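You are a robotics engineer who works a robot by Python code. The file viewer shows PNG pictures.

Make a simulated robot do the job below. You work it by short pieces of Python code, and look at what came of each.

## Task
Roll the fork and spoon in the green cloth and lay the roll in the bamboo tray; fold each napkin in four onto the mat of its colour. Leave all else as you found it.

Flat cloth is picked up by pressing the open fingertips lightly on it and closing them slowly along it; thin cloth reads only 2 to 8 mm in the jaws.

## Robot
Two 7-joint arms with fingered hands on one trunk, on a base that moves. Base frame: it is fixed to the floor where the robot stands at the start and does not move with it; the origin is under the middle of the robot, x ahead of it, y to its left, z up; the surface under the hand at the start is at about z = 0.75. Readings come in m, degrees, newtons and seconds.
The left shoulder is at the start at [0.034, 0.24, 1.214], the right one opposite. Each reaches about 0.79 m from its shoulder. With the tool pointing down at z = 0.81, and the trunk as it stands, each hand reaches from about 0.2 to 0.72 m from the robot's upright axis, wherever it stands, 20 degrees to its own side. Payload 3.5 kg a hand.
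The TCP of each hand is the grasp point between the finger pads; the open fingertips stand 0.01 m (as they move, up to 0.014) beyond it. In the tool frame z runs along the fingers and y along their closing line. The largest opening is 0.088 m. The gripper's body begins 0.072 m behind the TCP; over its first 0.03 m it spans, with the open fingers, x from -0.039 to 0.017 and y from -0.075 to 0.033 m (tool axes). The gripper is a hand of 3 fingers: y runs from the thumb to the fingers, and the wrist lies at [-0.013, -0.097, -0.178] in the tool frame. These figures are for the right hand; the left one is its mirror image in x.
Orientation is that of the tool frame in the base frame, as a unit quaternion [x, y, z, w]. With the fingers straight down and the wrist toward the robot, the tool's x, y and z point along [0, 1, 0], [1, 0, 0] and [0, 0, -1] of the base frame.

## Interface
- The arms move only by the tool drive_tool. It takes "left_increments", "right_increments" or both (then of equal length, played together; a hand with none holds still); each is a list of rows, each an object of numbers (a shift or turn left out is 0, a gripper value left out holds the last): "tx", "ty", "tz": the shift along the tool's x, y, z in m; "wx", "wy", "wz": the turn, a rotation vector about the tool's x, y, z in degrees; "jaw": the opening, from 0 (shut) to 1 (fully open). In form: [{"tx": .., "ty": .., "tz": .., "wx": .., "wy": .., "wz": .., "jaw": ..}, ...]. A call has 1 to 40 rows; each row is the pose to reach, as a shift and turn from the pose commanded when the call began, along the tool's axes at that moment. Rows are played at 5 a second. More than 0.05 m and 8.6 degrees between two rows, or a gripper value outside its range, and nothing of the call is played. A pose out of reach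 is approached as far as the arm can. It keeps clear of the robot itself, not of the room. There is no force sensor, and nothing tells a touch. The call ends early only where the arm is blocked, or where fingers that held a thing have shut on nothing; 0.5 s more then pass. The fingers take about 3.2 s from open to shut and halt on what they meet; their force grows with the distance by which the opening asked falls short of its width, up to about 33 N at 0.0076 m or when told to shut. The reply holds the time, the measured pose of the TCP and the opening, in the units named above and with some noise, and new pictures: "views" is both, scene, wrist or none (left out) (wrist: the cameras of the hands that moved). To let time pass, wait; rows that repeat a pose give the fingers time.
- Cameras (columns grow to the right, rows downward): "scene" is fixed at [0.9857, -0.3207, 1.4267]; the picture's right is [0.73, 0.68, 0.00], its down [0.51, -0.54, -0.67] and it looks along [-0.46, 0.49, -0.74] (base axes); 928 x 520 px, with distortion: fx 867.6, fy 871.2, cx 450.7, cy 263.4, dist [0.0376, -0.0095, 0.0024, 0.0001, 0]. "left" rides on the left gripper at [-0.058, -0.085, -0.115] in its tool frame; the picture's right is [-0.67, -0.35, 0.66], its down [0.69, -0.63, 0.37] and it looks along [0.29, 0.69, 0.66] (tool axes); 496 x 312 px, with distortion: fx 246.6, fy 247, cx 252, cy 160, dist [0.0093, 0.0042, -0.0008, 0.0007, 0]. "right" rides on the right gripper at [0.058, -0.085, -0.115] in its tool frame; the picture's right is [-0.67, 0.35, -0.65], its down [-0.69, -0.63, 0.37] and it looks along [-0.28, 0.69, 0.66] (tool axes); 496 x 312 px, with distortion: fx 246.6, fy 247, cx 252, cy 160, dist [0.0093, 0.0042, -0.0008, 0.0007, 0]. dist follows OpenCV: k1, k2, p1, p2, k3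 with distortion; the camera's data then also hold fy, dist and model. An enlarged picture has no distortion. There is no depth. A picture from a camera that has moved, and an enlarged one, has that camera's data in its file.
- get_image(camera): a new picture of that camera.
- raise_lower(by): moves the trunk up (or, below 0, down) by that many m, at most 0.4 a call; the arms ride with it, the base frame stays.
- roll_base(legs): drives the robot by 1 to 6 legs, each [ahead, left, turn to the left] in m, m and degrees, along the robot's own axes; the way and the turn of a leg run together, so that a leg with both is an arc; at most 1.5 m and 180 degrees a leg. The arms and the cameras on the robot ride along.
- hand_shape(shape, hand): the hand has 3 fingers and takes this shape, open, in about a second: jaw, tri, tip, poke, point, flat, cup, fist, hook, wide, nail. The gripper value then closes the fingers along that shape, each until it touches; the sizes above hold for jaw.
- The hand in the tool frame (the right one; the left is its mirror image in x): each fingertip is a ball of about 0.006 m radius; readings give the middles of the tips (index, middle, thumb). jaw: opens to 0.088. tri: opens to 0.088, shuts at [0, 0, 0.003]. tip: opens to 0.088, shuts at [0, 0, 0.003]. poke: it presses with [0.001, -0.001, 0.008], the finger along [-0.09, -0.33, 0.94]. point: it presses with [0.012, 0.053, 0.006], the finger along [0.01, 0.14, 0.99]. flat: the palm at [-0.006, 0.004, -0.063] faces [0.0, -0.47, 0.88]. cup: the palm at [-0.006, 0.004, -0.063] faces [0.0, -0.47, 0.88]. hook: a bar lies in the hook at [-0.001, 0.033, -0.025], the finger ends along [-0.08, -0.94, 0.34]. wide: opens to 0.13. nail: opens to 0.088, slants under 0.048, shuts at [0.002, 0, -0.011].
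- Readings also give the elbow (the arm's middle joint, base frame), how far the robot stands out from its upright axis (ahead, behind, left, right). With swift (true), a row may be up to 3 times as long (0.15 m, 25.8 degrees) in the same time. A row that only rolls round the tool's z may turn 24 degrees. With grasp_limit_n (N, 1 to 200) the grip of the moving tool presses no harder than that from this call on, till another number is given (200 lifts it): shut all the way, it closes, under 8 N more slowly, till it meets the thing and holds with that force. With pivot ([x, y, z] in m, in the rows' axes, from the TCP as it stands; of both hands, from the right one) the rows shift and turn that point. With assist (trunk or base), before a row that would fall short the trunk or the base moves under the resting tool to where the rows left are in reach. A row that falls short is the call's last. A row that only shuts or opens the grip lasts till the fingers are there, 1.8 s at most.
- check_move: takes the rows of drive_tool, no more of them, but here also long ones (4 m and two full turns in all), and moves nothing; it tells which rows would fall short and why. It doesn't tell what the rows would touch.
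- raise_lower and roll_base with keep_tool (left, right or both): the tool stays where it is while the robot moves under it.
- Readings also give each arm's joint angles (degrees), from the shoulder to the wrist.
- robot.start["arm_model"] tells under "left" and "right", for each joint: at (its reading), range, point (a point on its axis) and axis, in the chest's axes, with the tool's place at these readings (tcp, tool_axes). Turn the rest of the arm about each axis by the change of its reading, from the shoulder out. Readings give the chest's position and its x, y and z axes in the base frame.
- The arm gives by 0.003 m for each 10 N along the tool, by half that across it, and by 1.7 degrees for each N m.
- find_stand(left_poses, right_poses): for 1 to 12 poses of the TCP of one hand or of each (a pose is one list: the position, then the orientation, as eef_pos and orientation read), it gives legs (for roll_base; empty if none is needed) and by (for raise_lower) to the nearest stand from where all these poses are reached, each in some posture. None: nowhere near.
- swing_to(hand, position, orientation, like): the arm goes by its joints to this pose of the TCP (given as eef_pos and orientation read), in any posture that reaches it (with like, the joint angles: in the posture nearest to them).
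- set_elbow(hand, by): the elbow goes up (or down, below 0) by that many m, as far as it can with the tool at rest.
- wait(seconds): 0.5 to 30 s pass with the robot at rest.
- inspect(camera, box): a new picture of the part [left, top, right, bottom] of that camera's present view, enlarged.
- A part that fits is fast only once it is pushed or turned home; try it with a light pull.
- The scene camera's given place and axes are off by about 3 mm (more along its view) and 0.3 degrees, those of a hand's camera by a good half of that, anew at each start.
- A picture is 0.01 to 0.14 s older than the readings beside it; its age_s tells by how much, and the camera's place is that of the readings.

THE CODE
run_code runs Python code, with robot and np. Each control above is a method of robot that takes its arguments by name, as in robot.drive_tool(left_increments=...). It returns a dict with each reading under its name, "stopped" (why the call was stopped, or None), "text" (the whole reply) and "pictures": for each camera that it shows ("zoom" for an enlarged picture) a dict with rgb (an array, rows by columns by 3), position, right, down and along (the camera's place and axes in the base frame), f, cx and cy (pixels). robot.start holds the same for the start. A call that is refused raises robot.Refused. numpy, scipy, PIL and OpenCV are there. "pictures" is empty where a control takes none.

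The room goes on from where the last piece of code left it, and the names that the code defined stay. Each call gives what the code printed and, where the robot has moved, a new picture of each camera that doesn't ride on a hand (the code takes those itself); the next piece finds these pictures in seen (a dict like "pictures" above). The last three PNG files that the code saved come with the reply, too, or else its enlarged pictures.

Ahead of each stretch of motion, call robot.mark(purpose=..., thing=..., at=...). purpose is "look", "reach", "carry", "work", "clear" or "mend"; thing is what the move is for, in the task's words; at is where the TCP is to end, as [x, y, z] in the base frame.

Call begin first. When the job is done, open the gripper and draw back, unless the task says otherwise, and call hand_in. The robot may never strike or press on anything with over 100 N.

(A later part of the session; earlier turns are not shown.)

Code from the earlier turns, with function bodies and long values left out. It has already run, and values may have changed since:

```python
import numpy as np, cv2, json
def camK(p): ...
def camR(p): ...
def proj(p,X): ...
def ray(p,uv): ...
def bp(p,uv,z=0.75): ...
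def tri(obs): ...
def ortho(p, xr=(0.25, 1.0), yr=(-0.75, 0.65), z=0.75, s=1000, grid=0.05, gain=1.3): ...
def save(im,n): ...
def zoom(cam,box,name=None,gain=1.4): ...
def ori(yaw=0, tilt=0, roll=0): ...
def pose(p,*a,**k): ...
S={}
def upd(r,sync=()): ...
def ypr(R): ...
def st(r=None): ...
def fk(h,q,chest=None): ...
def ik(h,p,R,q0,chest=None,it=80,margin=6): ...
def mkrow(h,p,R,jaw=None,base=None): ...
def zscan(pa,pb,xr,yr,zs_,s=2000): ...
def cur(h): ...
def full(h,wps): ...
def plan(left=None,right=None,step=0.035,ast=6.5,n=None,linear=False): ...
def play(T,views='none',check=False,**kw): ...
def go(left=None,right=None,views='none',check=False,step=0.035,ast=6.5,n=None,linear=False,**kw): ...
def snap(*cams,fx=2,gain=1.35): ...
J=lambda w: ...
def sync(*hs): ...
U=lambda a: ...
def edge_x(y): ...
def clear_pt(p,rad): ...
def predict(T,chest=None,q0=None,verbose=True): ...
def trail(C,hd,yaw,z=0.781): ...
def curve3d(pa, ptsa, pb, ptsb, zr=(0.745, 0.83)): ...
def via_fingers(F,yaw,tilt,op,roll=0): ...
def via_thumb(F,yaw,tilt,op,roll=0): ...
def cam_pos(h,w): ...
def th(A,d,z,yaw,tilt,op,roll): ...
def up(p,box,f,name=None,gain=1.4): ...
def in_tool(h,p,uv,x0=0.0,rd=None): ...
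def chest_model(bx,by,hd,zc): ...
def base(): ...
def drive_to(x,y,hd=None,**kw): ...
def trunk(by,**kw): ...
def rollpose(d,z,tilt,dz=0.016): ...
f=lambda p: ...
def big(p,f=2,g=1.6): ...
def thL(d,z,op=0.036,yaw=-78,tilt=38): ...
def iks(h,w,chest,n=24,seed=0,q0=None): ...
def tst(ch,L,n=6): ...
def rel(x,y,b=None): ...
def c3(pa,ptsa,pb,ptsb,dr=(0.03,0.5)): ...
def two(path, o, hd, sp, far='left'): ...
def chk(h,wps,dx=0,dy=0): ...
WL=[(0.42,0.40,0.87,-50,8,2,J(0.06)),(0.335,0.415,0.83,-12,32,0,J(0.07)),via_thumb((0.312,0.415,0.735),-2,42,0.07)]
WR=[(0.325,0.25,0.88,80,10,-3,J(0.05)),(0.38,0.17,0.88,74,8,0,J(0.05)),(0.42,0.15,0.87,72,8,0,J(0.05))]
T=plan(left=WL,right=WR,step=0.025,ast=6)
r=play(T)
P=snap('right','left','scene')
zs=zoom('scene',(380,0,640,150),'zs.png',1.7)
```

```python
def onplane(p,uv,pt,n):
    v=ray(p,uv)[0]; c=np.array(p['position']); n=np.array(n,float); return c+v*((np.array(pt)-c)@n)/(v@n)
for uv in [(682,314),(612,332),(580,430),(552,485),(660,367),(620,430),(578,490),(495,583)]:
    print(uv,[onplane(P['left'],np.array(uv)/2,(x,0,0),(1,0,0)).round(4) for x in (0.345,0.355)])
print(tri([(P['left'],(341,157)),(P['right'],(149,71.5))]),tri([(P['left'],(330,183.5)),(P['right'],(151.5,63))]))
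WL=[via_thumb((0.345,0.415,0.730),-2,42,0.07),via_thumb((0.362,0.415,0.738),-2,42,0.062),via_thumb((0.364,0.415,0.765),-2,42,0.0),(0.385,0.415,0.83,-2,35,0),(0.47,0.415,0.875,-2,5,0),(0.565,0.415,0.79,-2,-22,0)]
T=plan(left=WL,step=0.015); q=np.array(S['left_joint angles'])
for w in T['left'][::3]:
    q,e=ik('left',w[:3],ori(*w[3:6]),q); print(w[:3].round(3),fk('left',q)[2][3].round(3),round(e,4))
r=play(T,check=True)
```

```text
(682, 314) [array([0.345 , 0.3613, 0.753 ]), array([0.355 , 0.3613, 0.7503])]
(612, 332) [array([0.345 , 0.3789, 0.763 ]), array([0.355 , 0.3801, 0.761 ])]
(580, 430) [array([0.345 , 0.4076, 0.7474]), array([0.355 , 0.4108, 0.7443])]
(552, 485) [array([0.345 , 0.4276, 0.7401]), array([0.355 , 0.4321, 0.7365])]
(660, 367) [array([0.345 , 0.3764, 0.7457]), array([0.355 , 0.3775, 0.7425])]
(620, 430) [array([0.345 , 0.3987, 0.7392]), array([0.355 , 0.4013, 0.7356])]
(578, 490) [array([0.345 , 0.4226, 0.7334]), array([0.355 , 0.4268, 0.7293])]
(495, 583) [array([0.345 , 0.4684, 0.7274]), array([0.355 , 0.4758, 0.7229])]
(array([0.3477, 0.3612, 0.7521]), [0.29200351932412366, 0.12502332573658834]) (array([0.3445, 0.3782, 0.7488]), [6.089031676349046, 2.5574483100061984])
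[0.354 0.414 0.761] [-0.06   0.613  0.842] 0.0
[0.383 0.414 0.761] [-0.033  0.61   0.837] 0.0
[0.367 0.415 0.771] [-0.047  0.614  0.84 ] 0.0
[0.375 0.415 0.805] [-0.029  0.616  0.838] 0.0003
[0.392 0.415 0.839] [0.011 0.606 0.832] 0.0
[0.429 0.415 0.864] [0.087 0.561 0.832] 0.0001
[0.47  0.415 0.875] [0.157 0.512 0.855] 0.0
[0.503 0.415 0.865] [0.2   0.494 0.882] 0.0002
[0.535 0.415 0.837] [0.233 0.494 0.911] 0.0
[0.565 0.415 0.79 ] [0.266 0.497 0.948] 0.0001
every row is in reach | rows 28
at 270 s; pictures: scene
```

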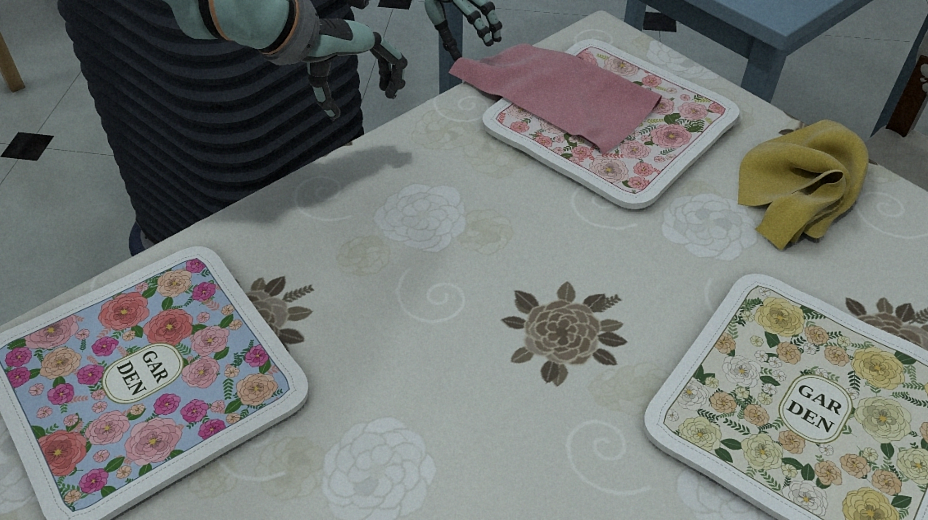

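```python
WL=[via_thumb((0.332,0.415,0.721),-2,42,0.084),via_thumb((0.358,0.415,0.722),-2,42,0.084),via_thumb((0.362,0.415,0.752),-2,42,0.056)]
robot.mark(purpose='reach',thing='pink napkin',at=list(WL[-1][:3]))
r=go(left=WL,n=[3,3,6]); st(r)
P=snap('right','left','scene'); P43=dict(P)
zs=zoom('scene',(380,0,640,150),'zs.png',1.7)
```

```text
left [0.3861 0.4144 0.7762] ytr [-2.1 41.9 -0.1] w 0.0738 err mm [-0.   0.2 -0.2] elb [-0.03, 0.614, 0.836] q [-1.2, 22.2, -36.3, 119.8, -40.5, -48.8, 78.4]
right [0.4202 0.1497 0.8697] ytr [72.1  8.1 -0.2] w 0.0488 err mm [ 0.2 -0.3 -0.3] elb [0.275, -0.111, 1.255] q [118.9, 62.3, -138.5, 113.8, 41.9, 12.3, 43.4]
t 272.8 base [-0.0522, 0.2777, 1.8] chest [-0.0255, 0.2751, 1.126] trunk [-0.204, 0.25]
at 274 s; pictures: scene, right.png, left.png, zs.png
```

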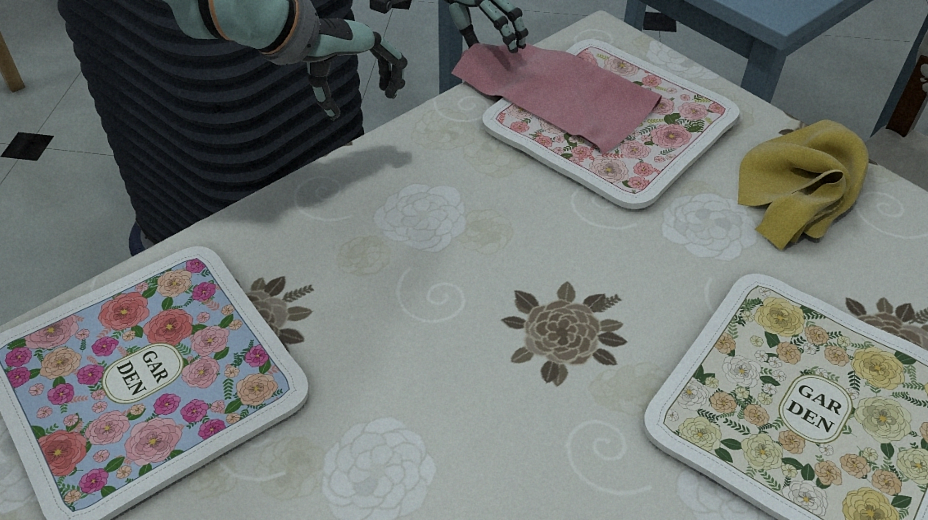

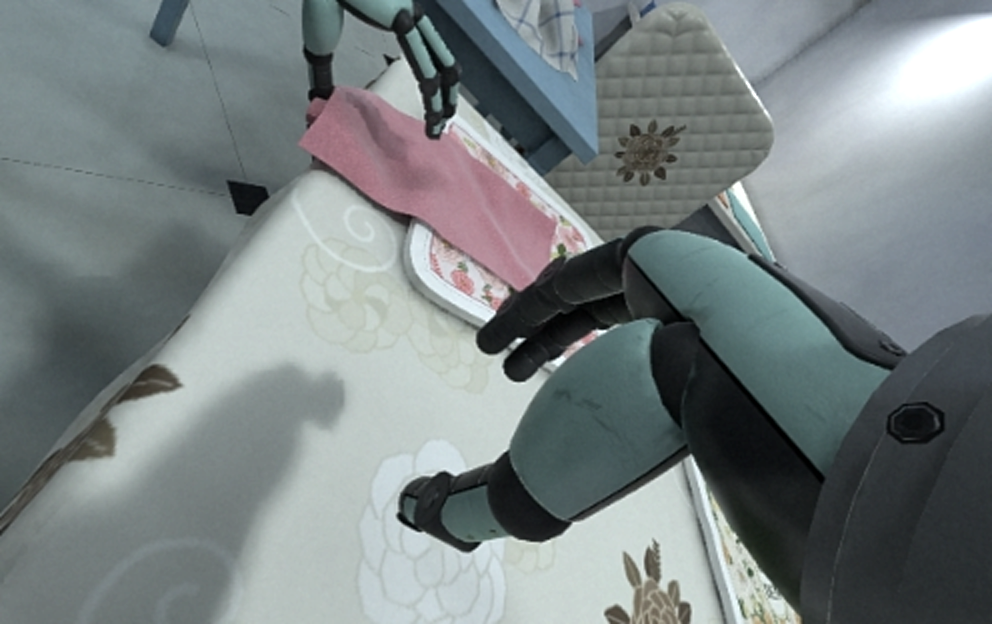

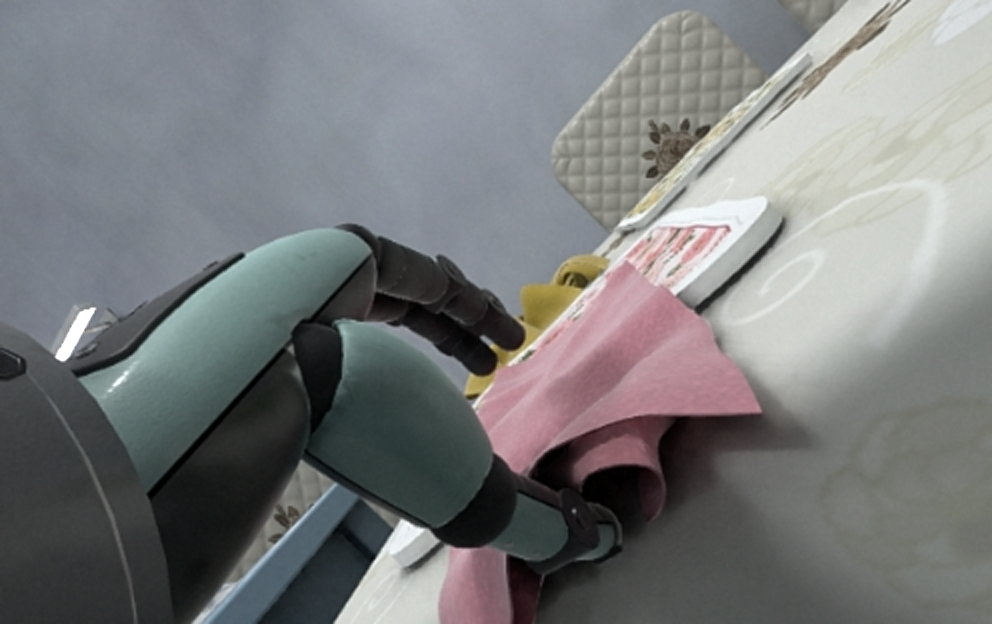

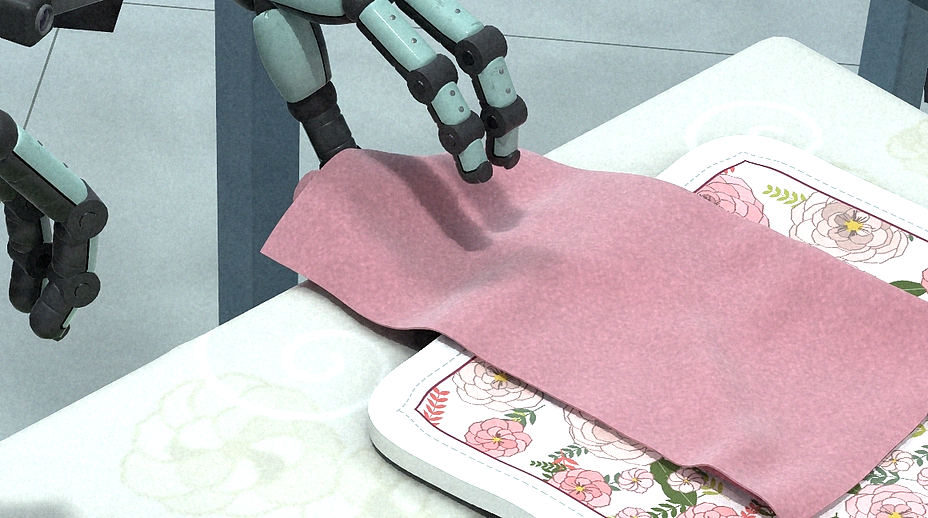

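```python
z1=zoom('left',(235,195,365,305),'zl.png',2.4)
z2=zoom('right',(135,25,205,90),'zr.png',1.8)
print(S['left_gripper_width'],S['left_fingertips'])
```

```text
0.0738 [[-0.0046, 0.0375, 0.0045], [0.0094, 0.0433, 0.0034], [0.0005, -0.0357, 0.0044]]
at 274 s; pictures: zl.png, zr.png
```

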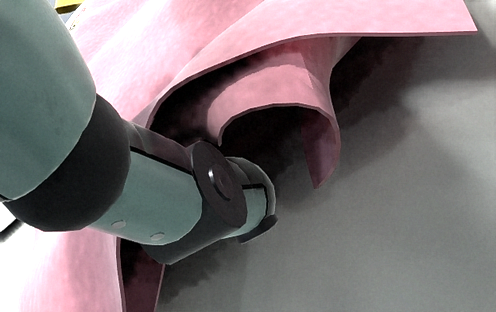

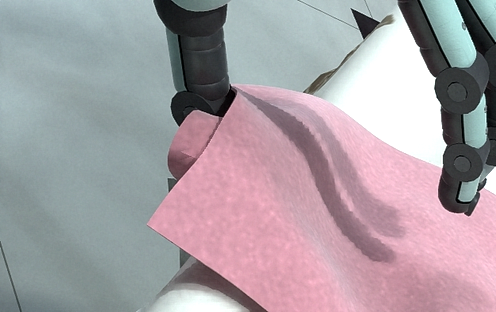

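```python
WL=[via_thumb((0.364,0.415,0.768),-2,42,0.03),via_thumb((0.364,0.415,0.776),-2,42,0.0),via_thumb((0.364,0.415,0.776),-2,42,0.0),(0.385,0.415,0.815,-2,36,0,0)]
r=go(left=WL,n=[6,7,3,4],grasp_limit_n=15); st(r)
P=snap('right','left','scene'); P44=dict(P)
z1=zoom('left',(215,160,345,280),'zl.png',2.0)
```

```text
left [0.3854 0.4144 0.8149] ytr [-1.9 36.   0. ] w 0.0 err mm [ 0.4 -0.6 -0.1] elb [-0.01, 0.617, 0.835] q [2.3, 22.6, -34.8, 129.3, -18.7, -62.9, 66.4]
right [0.4206 0.1497 0.8694] ytr [72.1  8.1 -0.2] w 0.0488 err mm [ 0.6 -0.3 -0.6] elb [0.275, -0.111, 1.255] q [118.9, 62.3, -138.4, 113.7, 41.9, 12.2, 43.4]
t 279.1 base [-0.0522, 0.2777, 1.8] chest [-0.025, 0.2751, 1.1262] trunk [-0.204, 0.25]
at 279 s; pictures: scene, right.png, left.png, zl.png
```

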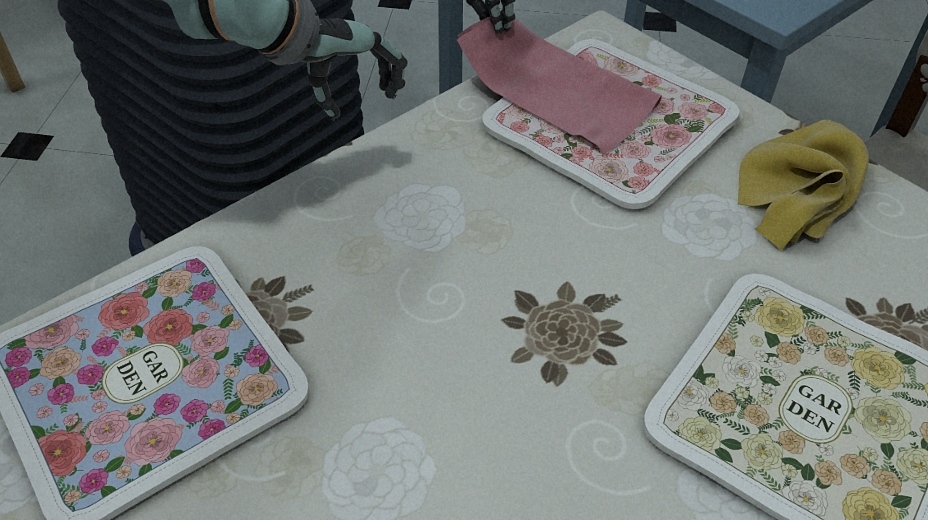

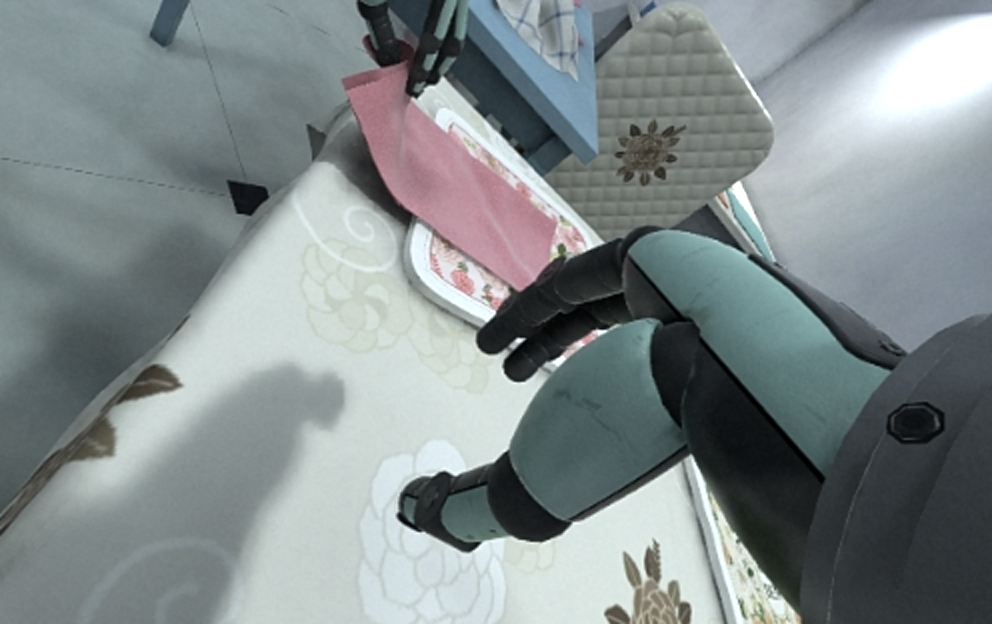

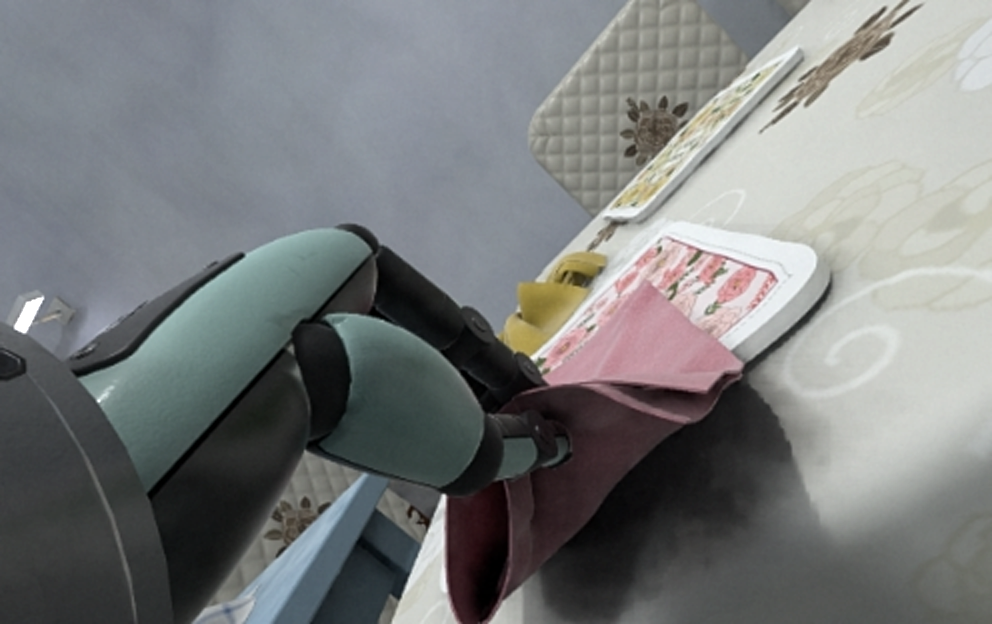

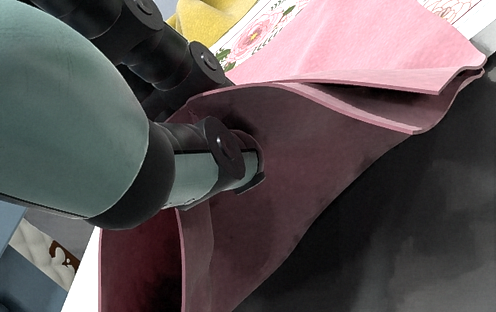

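```python
WL=[(0.42,0.415,0.852,-2,20,0),(0.47,0.415,0.868,-1,0,0),(0.52,0.415,0.852,-1,-18,0),(0.553,0.415,0.812,-1,-26,0)]
T=plan(left=WL,step=0.012,ast=4.5); r=play(T,check=True)
if 'every row is in reach' in r['text']:
    robot.mark(purpose='work',thing='pink napkin',at=list(WL[-1][:3]))
    r=play(T); st(r)
    P=snap('right','left','scene'); P45=dict(P)
    zs=zoom('scene',(460,0,760,200),'zs.png',1.7)
```

```text
every row is in reach | rows 20
left [0.5536 0.4143 0.8122] ytr [ -0.8 -26.   -0. ] w 0.0 err mm [ 0.6 -0.7  0.2] elb [0.276, 0.525, 0.963] q [61.9, 12.3, -14.5, 60.3, 61.6, -117.9, 60.8]
right [0.4204 0.1492 0.87  ] ytr [72.1  8.1 -0.2] w 0.0488 err mm [ 0.4 -0.8  0. ] elb [0.274, -0.113, 1.255] q [118.9, 62.6, -138.4, 114.1, 41.9, 12.0, 43.3]
t 284.1 base [-0.0522, 0.2777, 1.8] chest [-0.0238, 0.2748, 1.1265] trunk [-0.204, 0.25]
at 284 s; pictures: scene, right.png, left.png, zs.png
```

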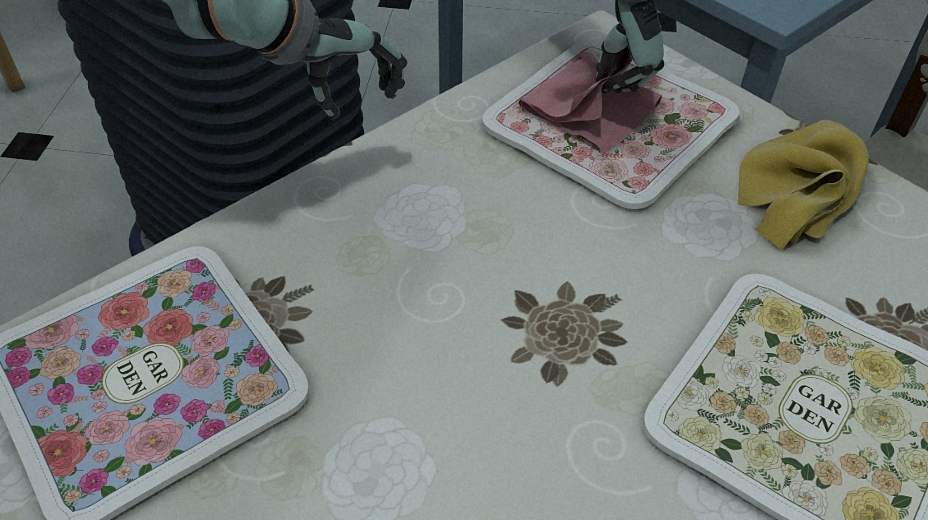

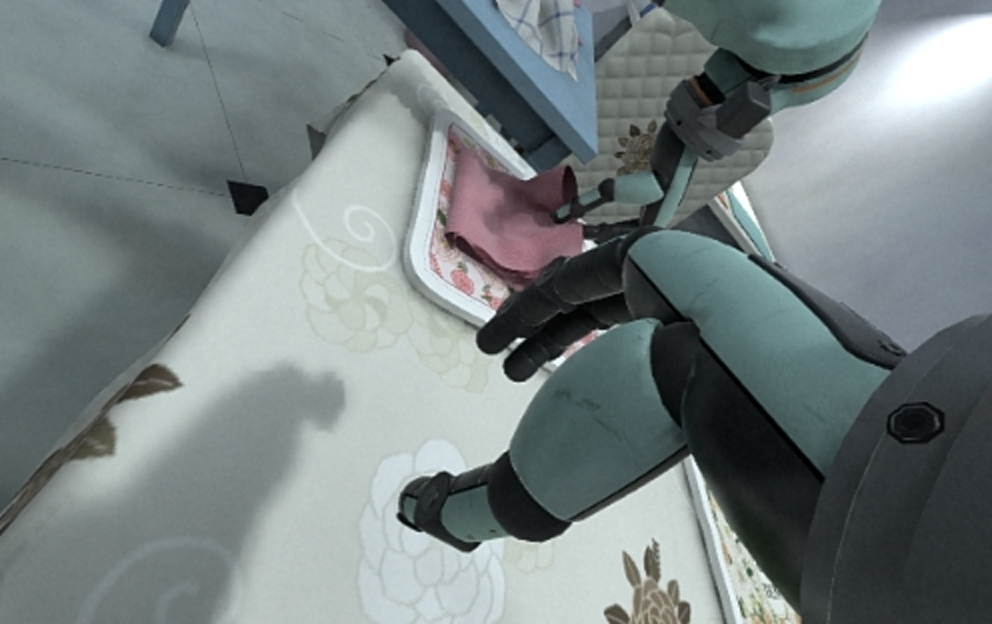

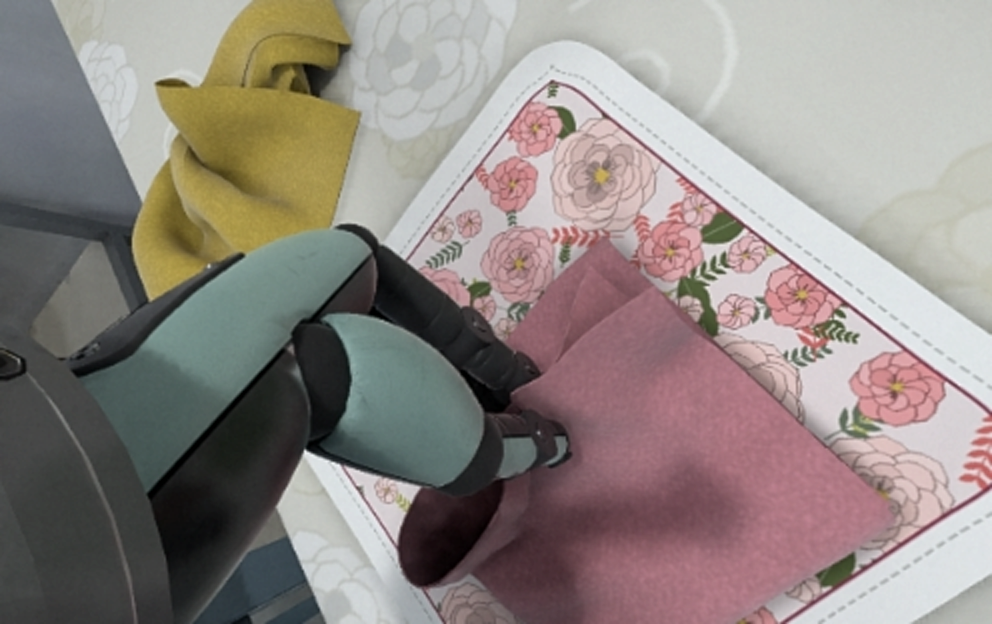

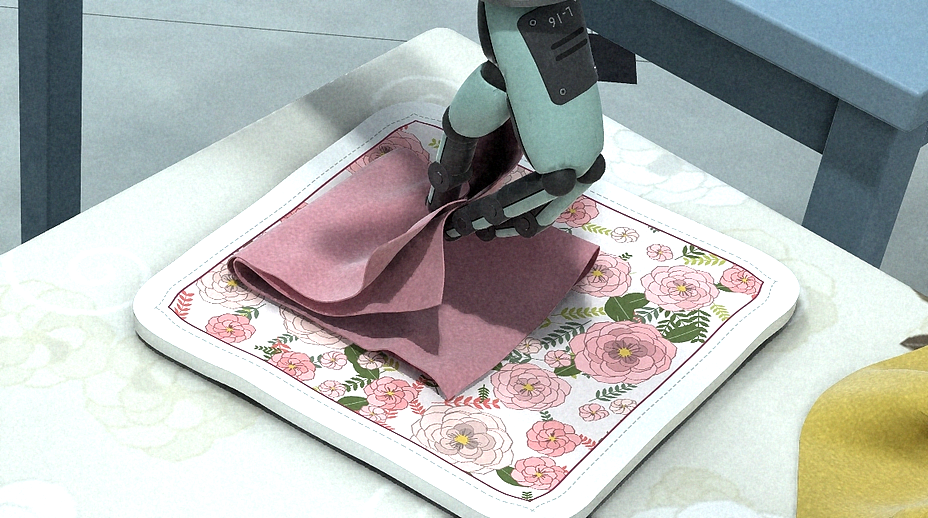

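```python
WL=[(0.563,0.415,0.786,-1,-28,0,0),(0.566,0.415,0.787,-1,-28,0,J(0.012)),(0.576,0.415,0.795,-1,-28,0,J(0.04)),(0.586,0.415,0.815,-1,-24,0,J(0.05)),(0.59,0.415,0.87,-3,-10,0,J(0.05))]
T=plan(left=WL,n=[4,4,6,3,3],step=0.02); r=play(T,check=True)
if 'every row is in reach' in r['text']:
    r=play({'left':T['left'][:4]})
    robot.mark(purpose='clear',thing='pink napkin',at=list(WL[-1][:3]))
    r=play({'left':T['left'][4:]}); st(r)
    P=snap('right','left','scene'); P46=dict(P)
    zs=zoom('scene',(460,0,760,200),'zs.png',1.7)
```

```text
every row is in reach | rows 20
left [0.5898 0.4151 0.8698] ytr [ -2.9 -10.1  -0. ] w 0.0486 err mm [-0.2  0.1 -0.2] elb [0.277, 0.542, 0.966] q [61.6, 15.6, -15.4, 71.4, 55.3, -109.8, 57.5]
right [0.4202 0.1494 0.8701] ytr [72.1  8.1 -0.2] w 0.0488 err mm [ 0.2 -0.6  0.1] elb [0.274, -0.112, 1.255] q [118.9, 62.6, -138.4, 114.1, 41.9, 12.0, 43.3]
t 290.1 base [-0.0522, 0.2777, 1.8] chest [-0.0242, 0.275, 1.1265] trunk [-0.204, 0.25]
at 290 s; pictures: scene, right.png, left.png, zs.png
```

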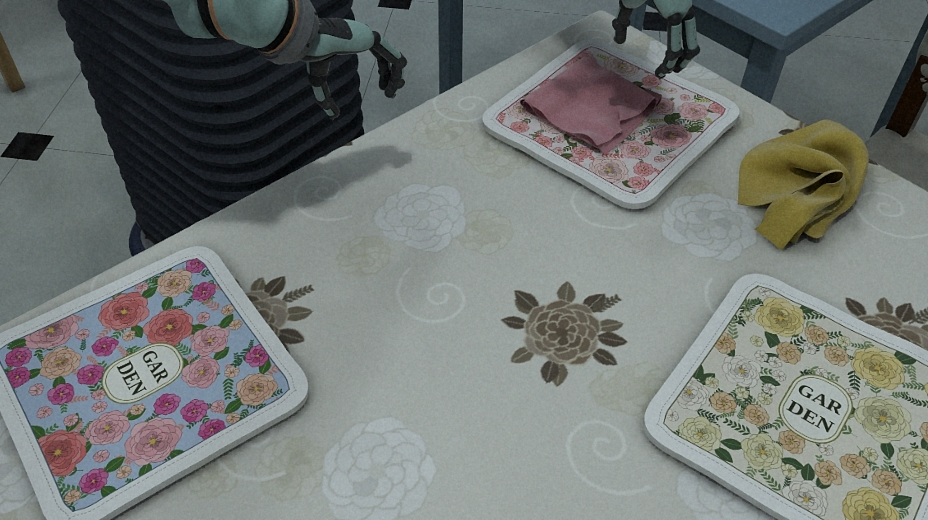

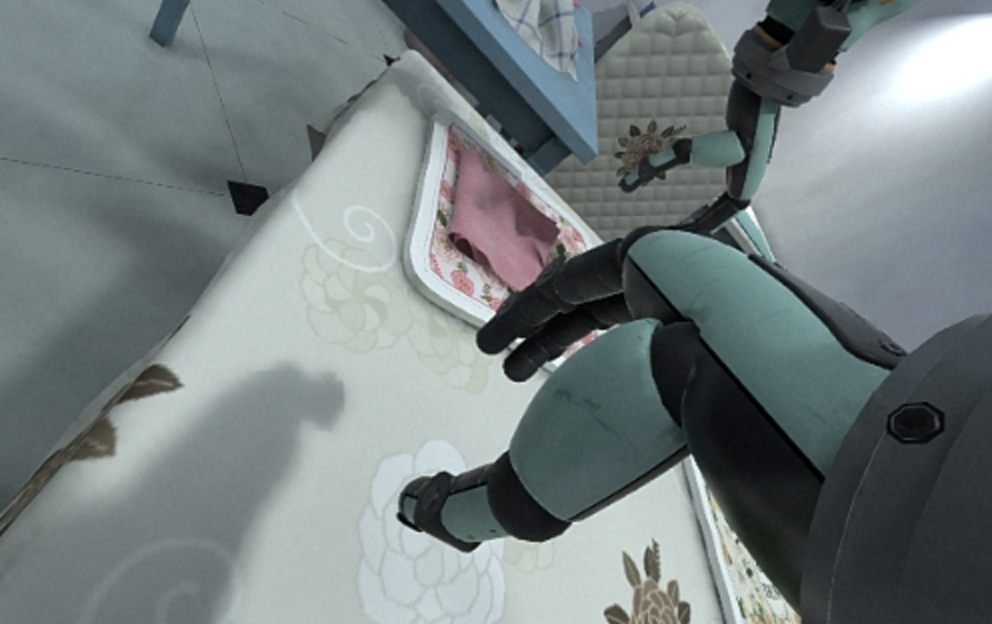

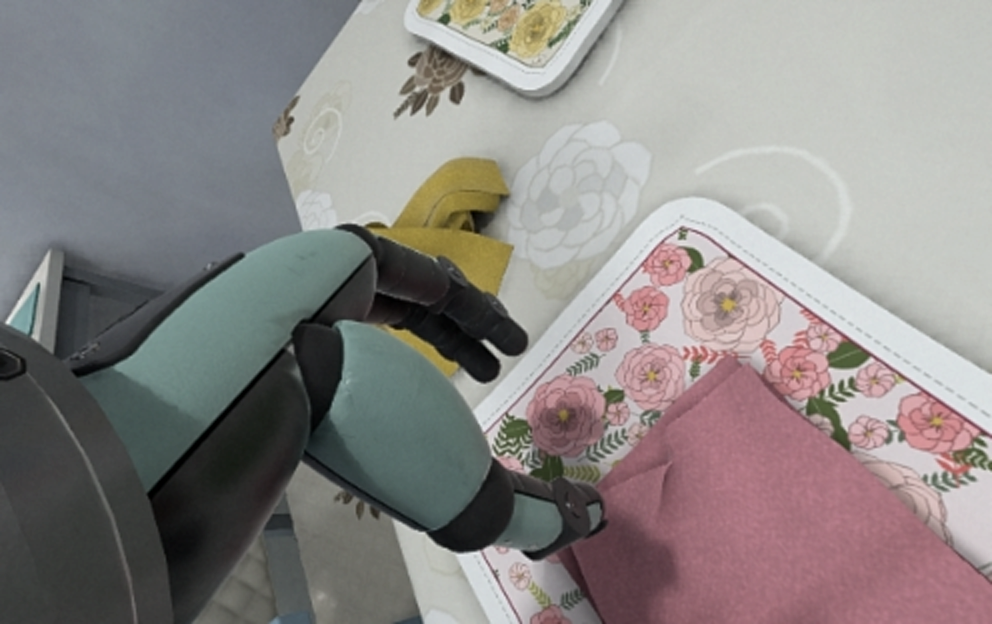

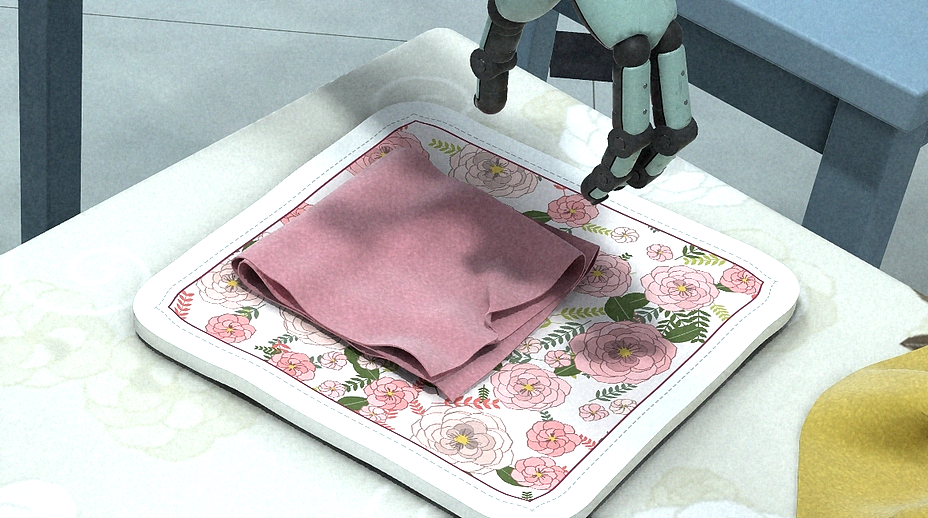

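```python
zy=zoom('scene',(700,105,900,265),'zs.png',1.7)
zl=zoom('left',(170,60,290,200),'zl.png',1.5)
up(P45['left'],(50,0,200,160),4,'u.png',1.5);
```

```text
at 290 s; pictures: zs.png, zl.png, u.png
```

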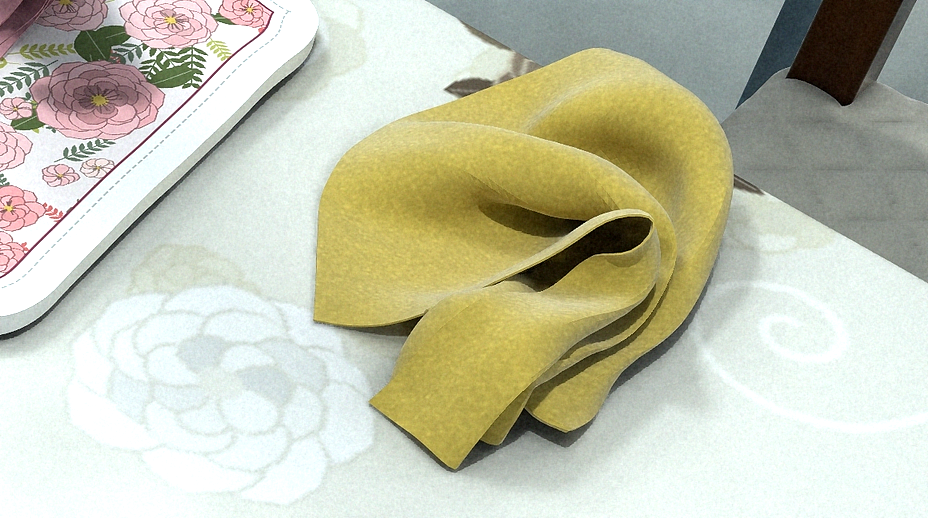

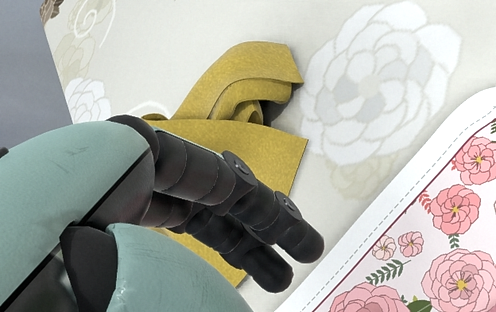

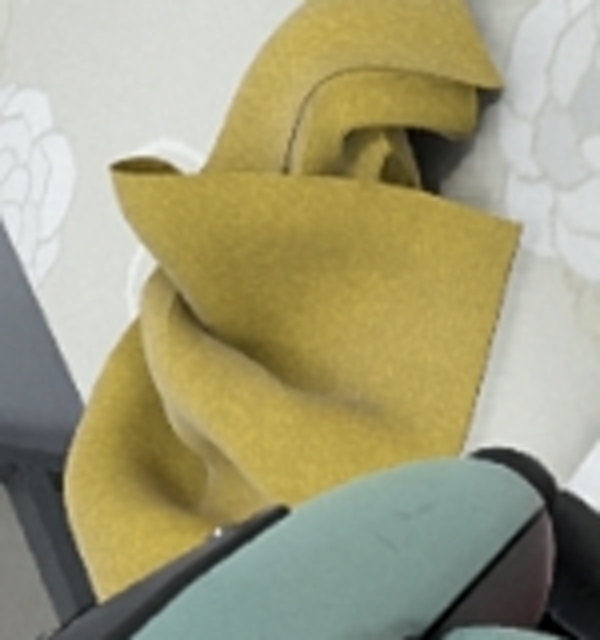

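```python
u=lambda x,y:(50+(x+.5)/4-.5,(y+.5)/4-.5)
print('Y1',tri([(zy,(314,321)),(zl,(307,140)),(P45['left'],u(521,225))]))
print('Y2',tri([(zy,(369,403)),(zl,(304,83)),(P45['left'],u(501,88))]))
print('loop',tri([(zy,(652,216)),(P45['left'],u(110,165))]))
print('bend',tri([(zy,(455,470)),(zl,(286,44))]))
print('edge from Y2'); c3(P45['left'],[u(*p) for p in [(501,88),(460,83),(420,73),(360,67),(320,83),(298,120),(285,170)]],zy,[(369,403),(395,368),(412,332),(440,300),(480,288),(515,282),(540,293),(580,262),(600,253),(630,250),(652,228)],dr=(0.15,0.5))
print('edge from Y1'); c3(P45['left'],[u(*p) for p in [(521,225),(470,208),(420,192),(350,180),(280,174),(200,174),(130,172)]],zy,[(314,321),(370,326),(420,316),(450,297),(510,275),(560,245),(600,218),(630,211),(652,216)],dr=(0.15,0.5))
print('other edge Y2');c3(zl,[(304,83),(296,64),(286,45)],zy,[(369,403),(410,437),(455,470)],dr=(0.15,0.5));
```

```text
Y1 (array([0.7432, 0.4053, 0.7527]), [4.100647170314724, 1.6255530237574416, 0.5940555429314622])
Y2 (array([0.7769, 0.3834, 0.7527]), [4.084116387220477, 0.7813252859782324, 1.233904809563635])
loop (array([0.8164, 0.4655, 0.8046]), [1.8165361298517033, 0.6258281202169049])
bend (array([0.8126, 0.3742, 0.7526]), [0.6405744363090942, 0.30125565155507583])
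edge from Y2
[175.  22.] [0.7769 0.3838 0.7541] 0.6
[165.  20.] [0.7781 0.3895 0.7639] 0.2
[155.  18.] [0.7779 0.3935 0.7747] 0.3
[140.  16.] [0.7801 0.4012 0.7868] 0.3
[130.  20.] [0.7858 0.4111 0.7893] 0.1
[124.  30.] [0.7899 0.423  0.7867] 0.5
[121.  42.] [0.7969 0.4383 0.7785] 0.2
edge from Y1
[180.  56.] [0.7447 0.4056 0.7521] 0.3
[167.  52.] [0.7596 0.4123 0.7555] 0.2
[155.  48.] [0.7703 0.4181 0.7623] 0.4
[137.  45.] [0.7796 0.4272 0.7739] 0.4
[120.  43.] [0.7907 0.4381 0.783 ] 0.5
[100.  43.] [0.7992 0.4507 0.7947] 0.3
[82. 43.] [0.8081 0.4615 0.8038] 0.2
other edge Y2
[304  83] [0.7802 0.3842 0.7492] 0.1
[296  64] [0.7959 0.3792 0.7502] 0.2
[286  45] [0.8126 0.3748 0.7522] 1.4
at 290 s; pictures: none, as the robot has not moved
```

```python
zl2=zoom('left',(205,72,270,130),'zl.png',1.9)
up(P45['left'],(110,0,190,62),10,'u.png',1.8)
zy2=zoom('scene',(755,180,850,260),'zs.png',2.0)
```

```text
at 290 s; pictures: zl.png, u.png, zs.png
```

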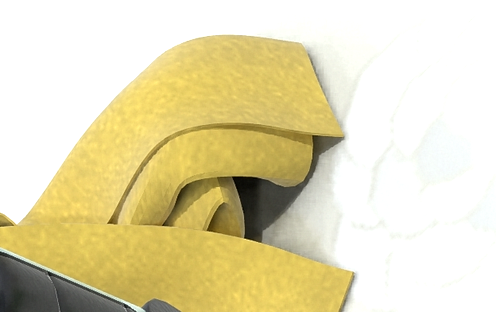

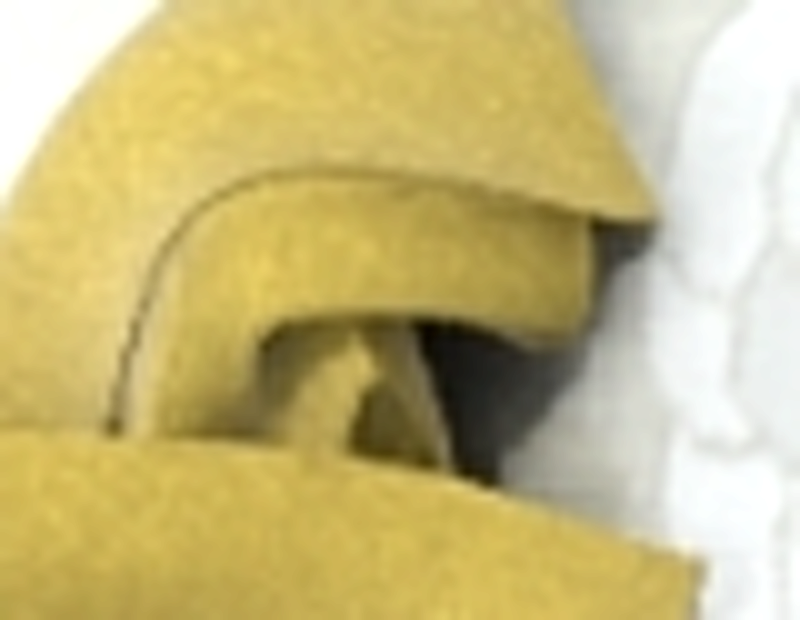

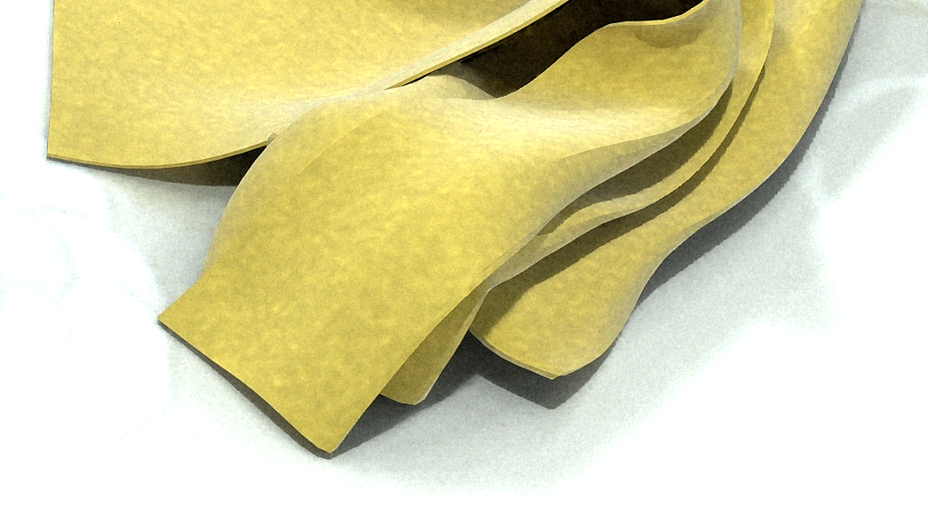

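```python
u2=lambda x,y:(110+(x+.5)/10-.5,(y+.5)/10-.5)
c3(zl2,[(300,183),(270,182),(240,178),(200,178),(180,188),(168,215)],P45['left'],[u2(*p) for p in [(590,300),(550,345),(470,325),(400,315),(300,320),(260,350),(245,420)]],dr=(0.15,0.45))
print(tri([(zl2,(303,184)),(P45['left'],u2(565,342))]),tri([(zl2,(180,186)),(P45['left'],u2(265,335))]),tri([(zl2,(219,182)),(P45['left'],u2(355,335))]))
print('third fold foot',bp(zl2,(243,235),0.752),bp(P45['left'],u2(450,470),0.752))
ch=chest_model(0.10,0.26,2,1.126)
tst(ch,[('left',via_thumb((0.797,0.407,0.759),15,38,0.056)),('left',via_thumb((0.755,0.393,0.765),15,38,0.056))])
```

```text
[300 183] [0.7641 0.3981 0.7661] 0.0
[270 182] [0.7542 0.4004 0.7832] 0.0
[240 178] [0.7637 0.4052 0.7826] 0.0
[200 178] [0.7776 0.4133 0.7803] 0.0
[180 188] [0.7833 0.4194 0.7784] 0.0
[168 215] [0.7834 0.427  0.7759] 0.0
(array([0.7648, 0.3979, 0.7644]), [0.16972926510045167, 0.04146804080533854]) (array([0.7842, 0.4187, 0.7782]), [1.7510207468111985, 0.4355799893534086]) (array([0.7764, 0.4114, 0.7757]), [0.43085543394923387, 0.10709977730825643])
third fold foot [0.7828 0.4211 0.752 ] [0.7845 0.4206 0.752 ]
  left (np.float64(0.8219184192452305), np.float64(0.4136768703134196), np.float64(0.7816932101108836), 15, 38, 0, 0.6363636363636365) 6 [(46, [67, 23, -74, 55, 1, -67, 125], [0.435, 0.544, 0.978])]
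  left (np.float64(0.7799184192452304), np.float64(0.39967687031341964), np.float64(0.7876932101108836), 15, 38, 0, 0.6363636363636365) 6 [(47, [63, 27, -72, 71, 4, -79, 125], [0.422, 0.57, 0.966])]
at 290 s; pictures: none, as the robot has not moved
```

```python
robot.mark(purpose='reach',thing='yellow napkin',at=[0.78,0.40,0.79])
r=drive_to(0.095,0.262,1.8); st(r)
WL=[via_thumb((0.715,0.385,0.81),10,25,0.056),via_thumb((0.752,0.392,0.766),15,38,0.06)]
T=plan(left=WL,step=0.02,ast=5); predict(T); r=play(T,check=True)
if 'every row is in reach' in r['text']:
    r=play(T); st(r)
    P=snap('right','left','scene'); P47=dict(P)
    zl=zoom('left',(220,140,370,290),'zl.png',1.7)
```

```text
left [0.7381 0.398  0.8683] ytr [ -2.9 -10.4   0.1] w 0.0486 err mm [0. 0. 0.] elb [0.424, 0.525, 0.966] q [61.7, 15.6, -15.3, 71.2, 55.4, -109.8, 57.5]
right [0.5683 0.1326 0.869 ] ytr [72.   8.1 -0.1] w 0.0488 err mm [0. 0. 0.] elb [0.42, -0.129, 1.255] q [118.9, 62.5, -138.4, 114.0, 41.9, 12.0, 43.4]
t 291.9 base [0.1007, 0.2594, 1.6] chest [0.1244, 0.2588, 1.1264] trunk [-0.204, 0.25]
left min clear 0.065 row 10 elb [0.364 0.531 0.894] ikerr 0.0001 elbow angle 70..88 qend [ 46.  14. -37.  70. -21. -65.  97.] elb end [0.364 0.531 0.894]
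every row is in reach | rows 11
left [0.7775 0.3992 0.7908] ytr [14.9 38.1  0. ] w 0.0591 err mm [-0.9  0.1  0.9] elb [0.36, 0.533, 0.895] q [45.5, 14.6, -37.2, 70.7, -21.2, -65.3, 96.7]
right [0.567  0.1327 0.8696] ytr [72.1  8.1 -0.2] w 0.0488 err mm [-1.3  0.1  0.6] elb [0.42, -0.129, 1.255] q [118.8, 62.5, -138.3, 114.0, 41.9, 12.0, 43.3]
t 294.6 base [0.1006, 0.2594, 1.6] chest [0.1225, 0.2587, 1.1265] trunk [-0.204, 0.25]
at 295 s; pictures: scene, right.png, left.png, zl.png
```

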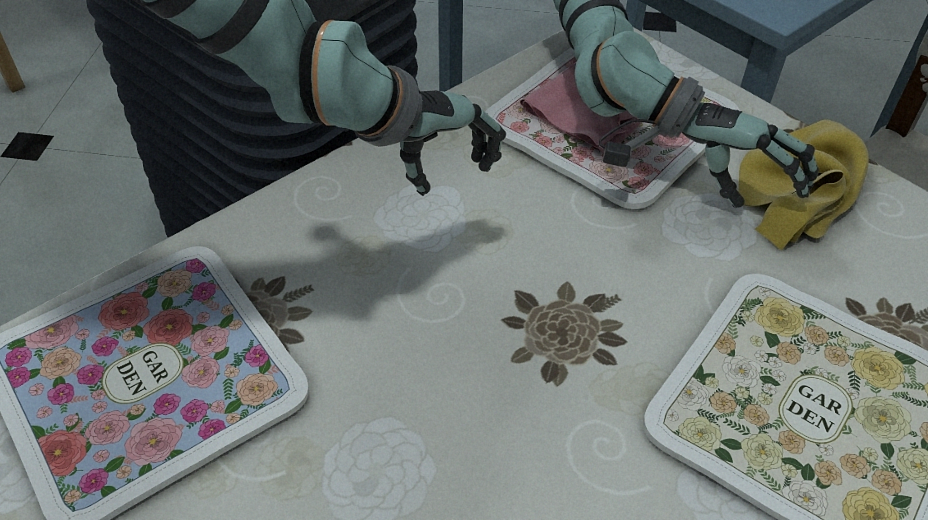

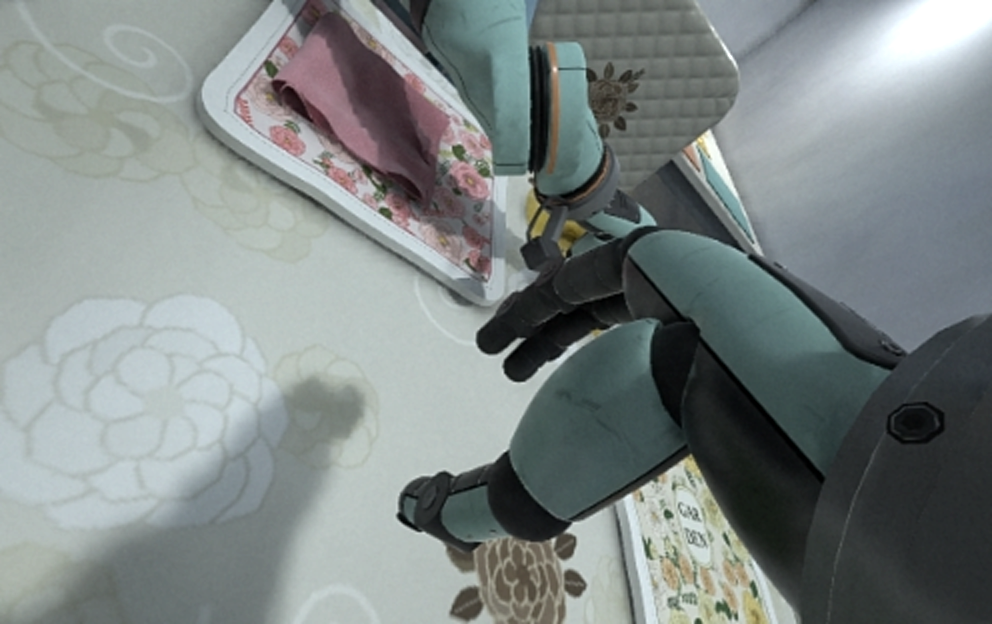

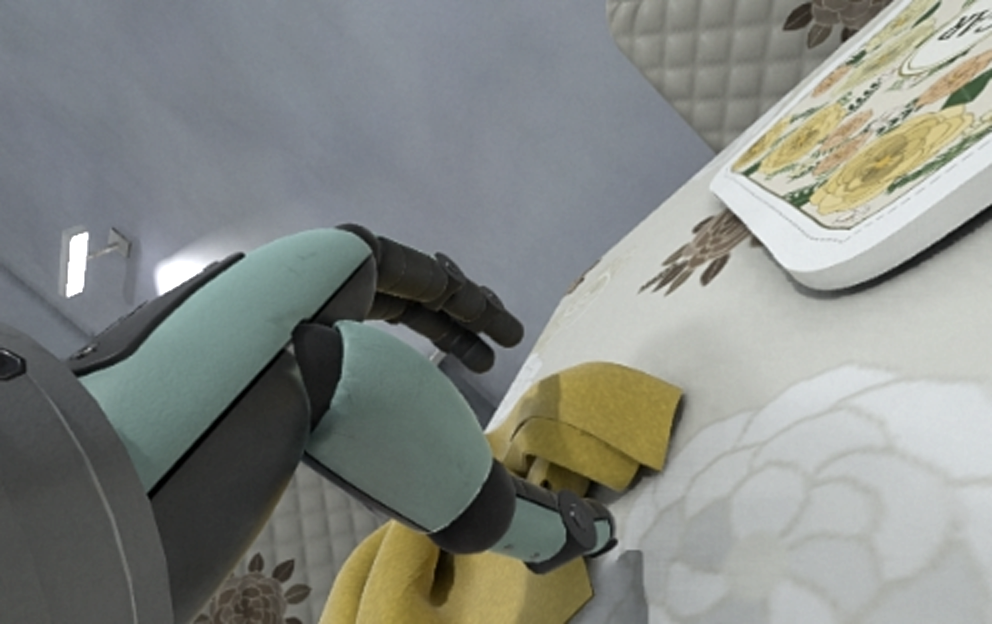

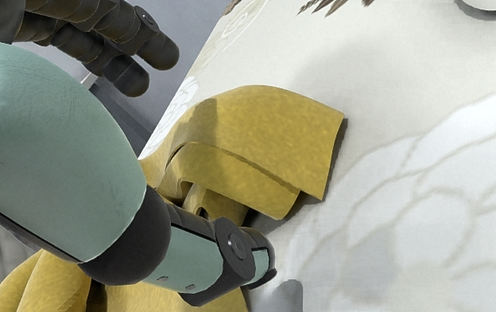

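```python
print('Y2',tri([(zl,(324,199)),(zy,(369,403))]))
print('nest bottom',tri([(zl,(281,219)),(zl2,(303,184))]))
c3(zl,[(281,219),(250,207),(220,194),(195,181),(183,186)],zl2,[(312,160),(303,184),(270,182),(240,178),(200,178),(180,188),(168,215)],dr=(0.1,0.3))
print('first'); c3(zl,[(324,199),(270,178),(230,158),(190,142),(170,160)],zl2,[(343,136),(300,130),(240,124),(180,135),(140,170),(110,220)],dr=(0.1,0.3));
```

```text
Y2 (array([0.7765, 0.3818, 0.752 ]), [1.8057160319569452, 1.4770547180435887])
nest bottom (array([0.7806, 0.4003, 0.7496]), [1.2944866083042714, 1.4444337210253149])
[281 219] [0.7825 0.4014 0.7488] 0.1
[250 207] [0.7813 0.4051 0.7583] 0.1
[220 194] [0.8108 0.4338 0.7526] 0.0
[195 181] [0.7839 0.4145 0.7746] 0.2
[183 186] [0.7741 0.4107 0.7797] 0.3
first
[324 199] [0.7811 0.3843 0.7486] 0.3
[270 178] [0.7776 0.3894 0.7651] 0.1
[230 158] [0.8315 0.4327 0.7534] 0.2
[190 142] [0.7904 0.4091 0.7838] 2.7
[170 160] [0.7573 0.3921 0.7945] 0.1
at 295 s; pictures: none, as the robot has not moved
```

```python
WL=[via_thumb((0.752,0.404,0.782),-12,38,0.058),via_thumb((0.762,0.408,0.782),-35,38,0.056),via_thumb((0.778,0.397,0.7665),-35,38,0.056),via_thumb((0.791,0.388,0.758),-35,38,0.056)]
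T=plan(left=WL,step=0.007,ast=6); predict(T); r=play(T,check=True)
if 'every row is in reach' in r['text']:
    robot.mark(purpose='reach',thing='yellow napkin',at=list(WL[-1][:3]))
    r=play(T); st(r)
    P=snap('left','scene'); P48=dict(P)
    zl=zoom('left',(220,140,370,290),'zl.png',1.7)
    zs=zoom('scene',(700,130,860,270),'zs.png',1.8)
```

```text
left min clear 0.056 row 15 elb [0.413 0.577 0.963] ikerr 0.0001 elbow angle 46..78 qend [ 60.  28. -54.  46. -18.  12.  69.] elb end [0.413 0.577 0.963]
every row is in reach | rows 16
left [0.8118 0.3724 0.7816] ytr [-34.9  38.1   0. ] w 0.0562 err mm [-0.3 -0.8  0.9] elb [0.41, 0.582, 0.9641] q [59.4, 28.7, -54.2, 48.2, -17.7, 10.9, 69.7]
right [0.5669 0.133  0.8697] ytr [72.1  8.1 -0.2] w 0.0488 err mm [-1.4  0.4  0.7] elb [0.42, -0.129, 1.255] q [118.8, 62.5, -138.3, 114.0, 41.9, 12.0, 43.3]
t 298.9 base [0.1006, 0.2594, 1.6] chest [0.1226, 0.2592, 1.1265] trunk [-0.204, 0.25]
at 299 s; pictures: scene, left.png, zl.png, zs.png
```

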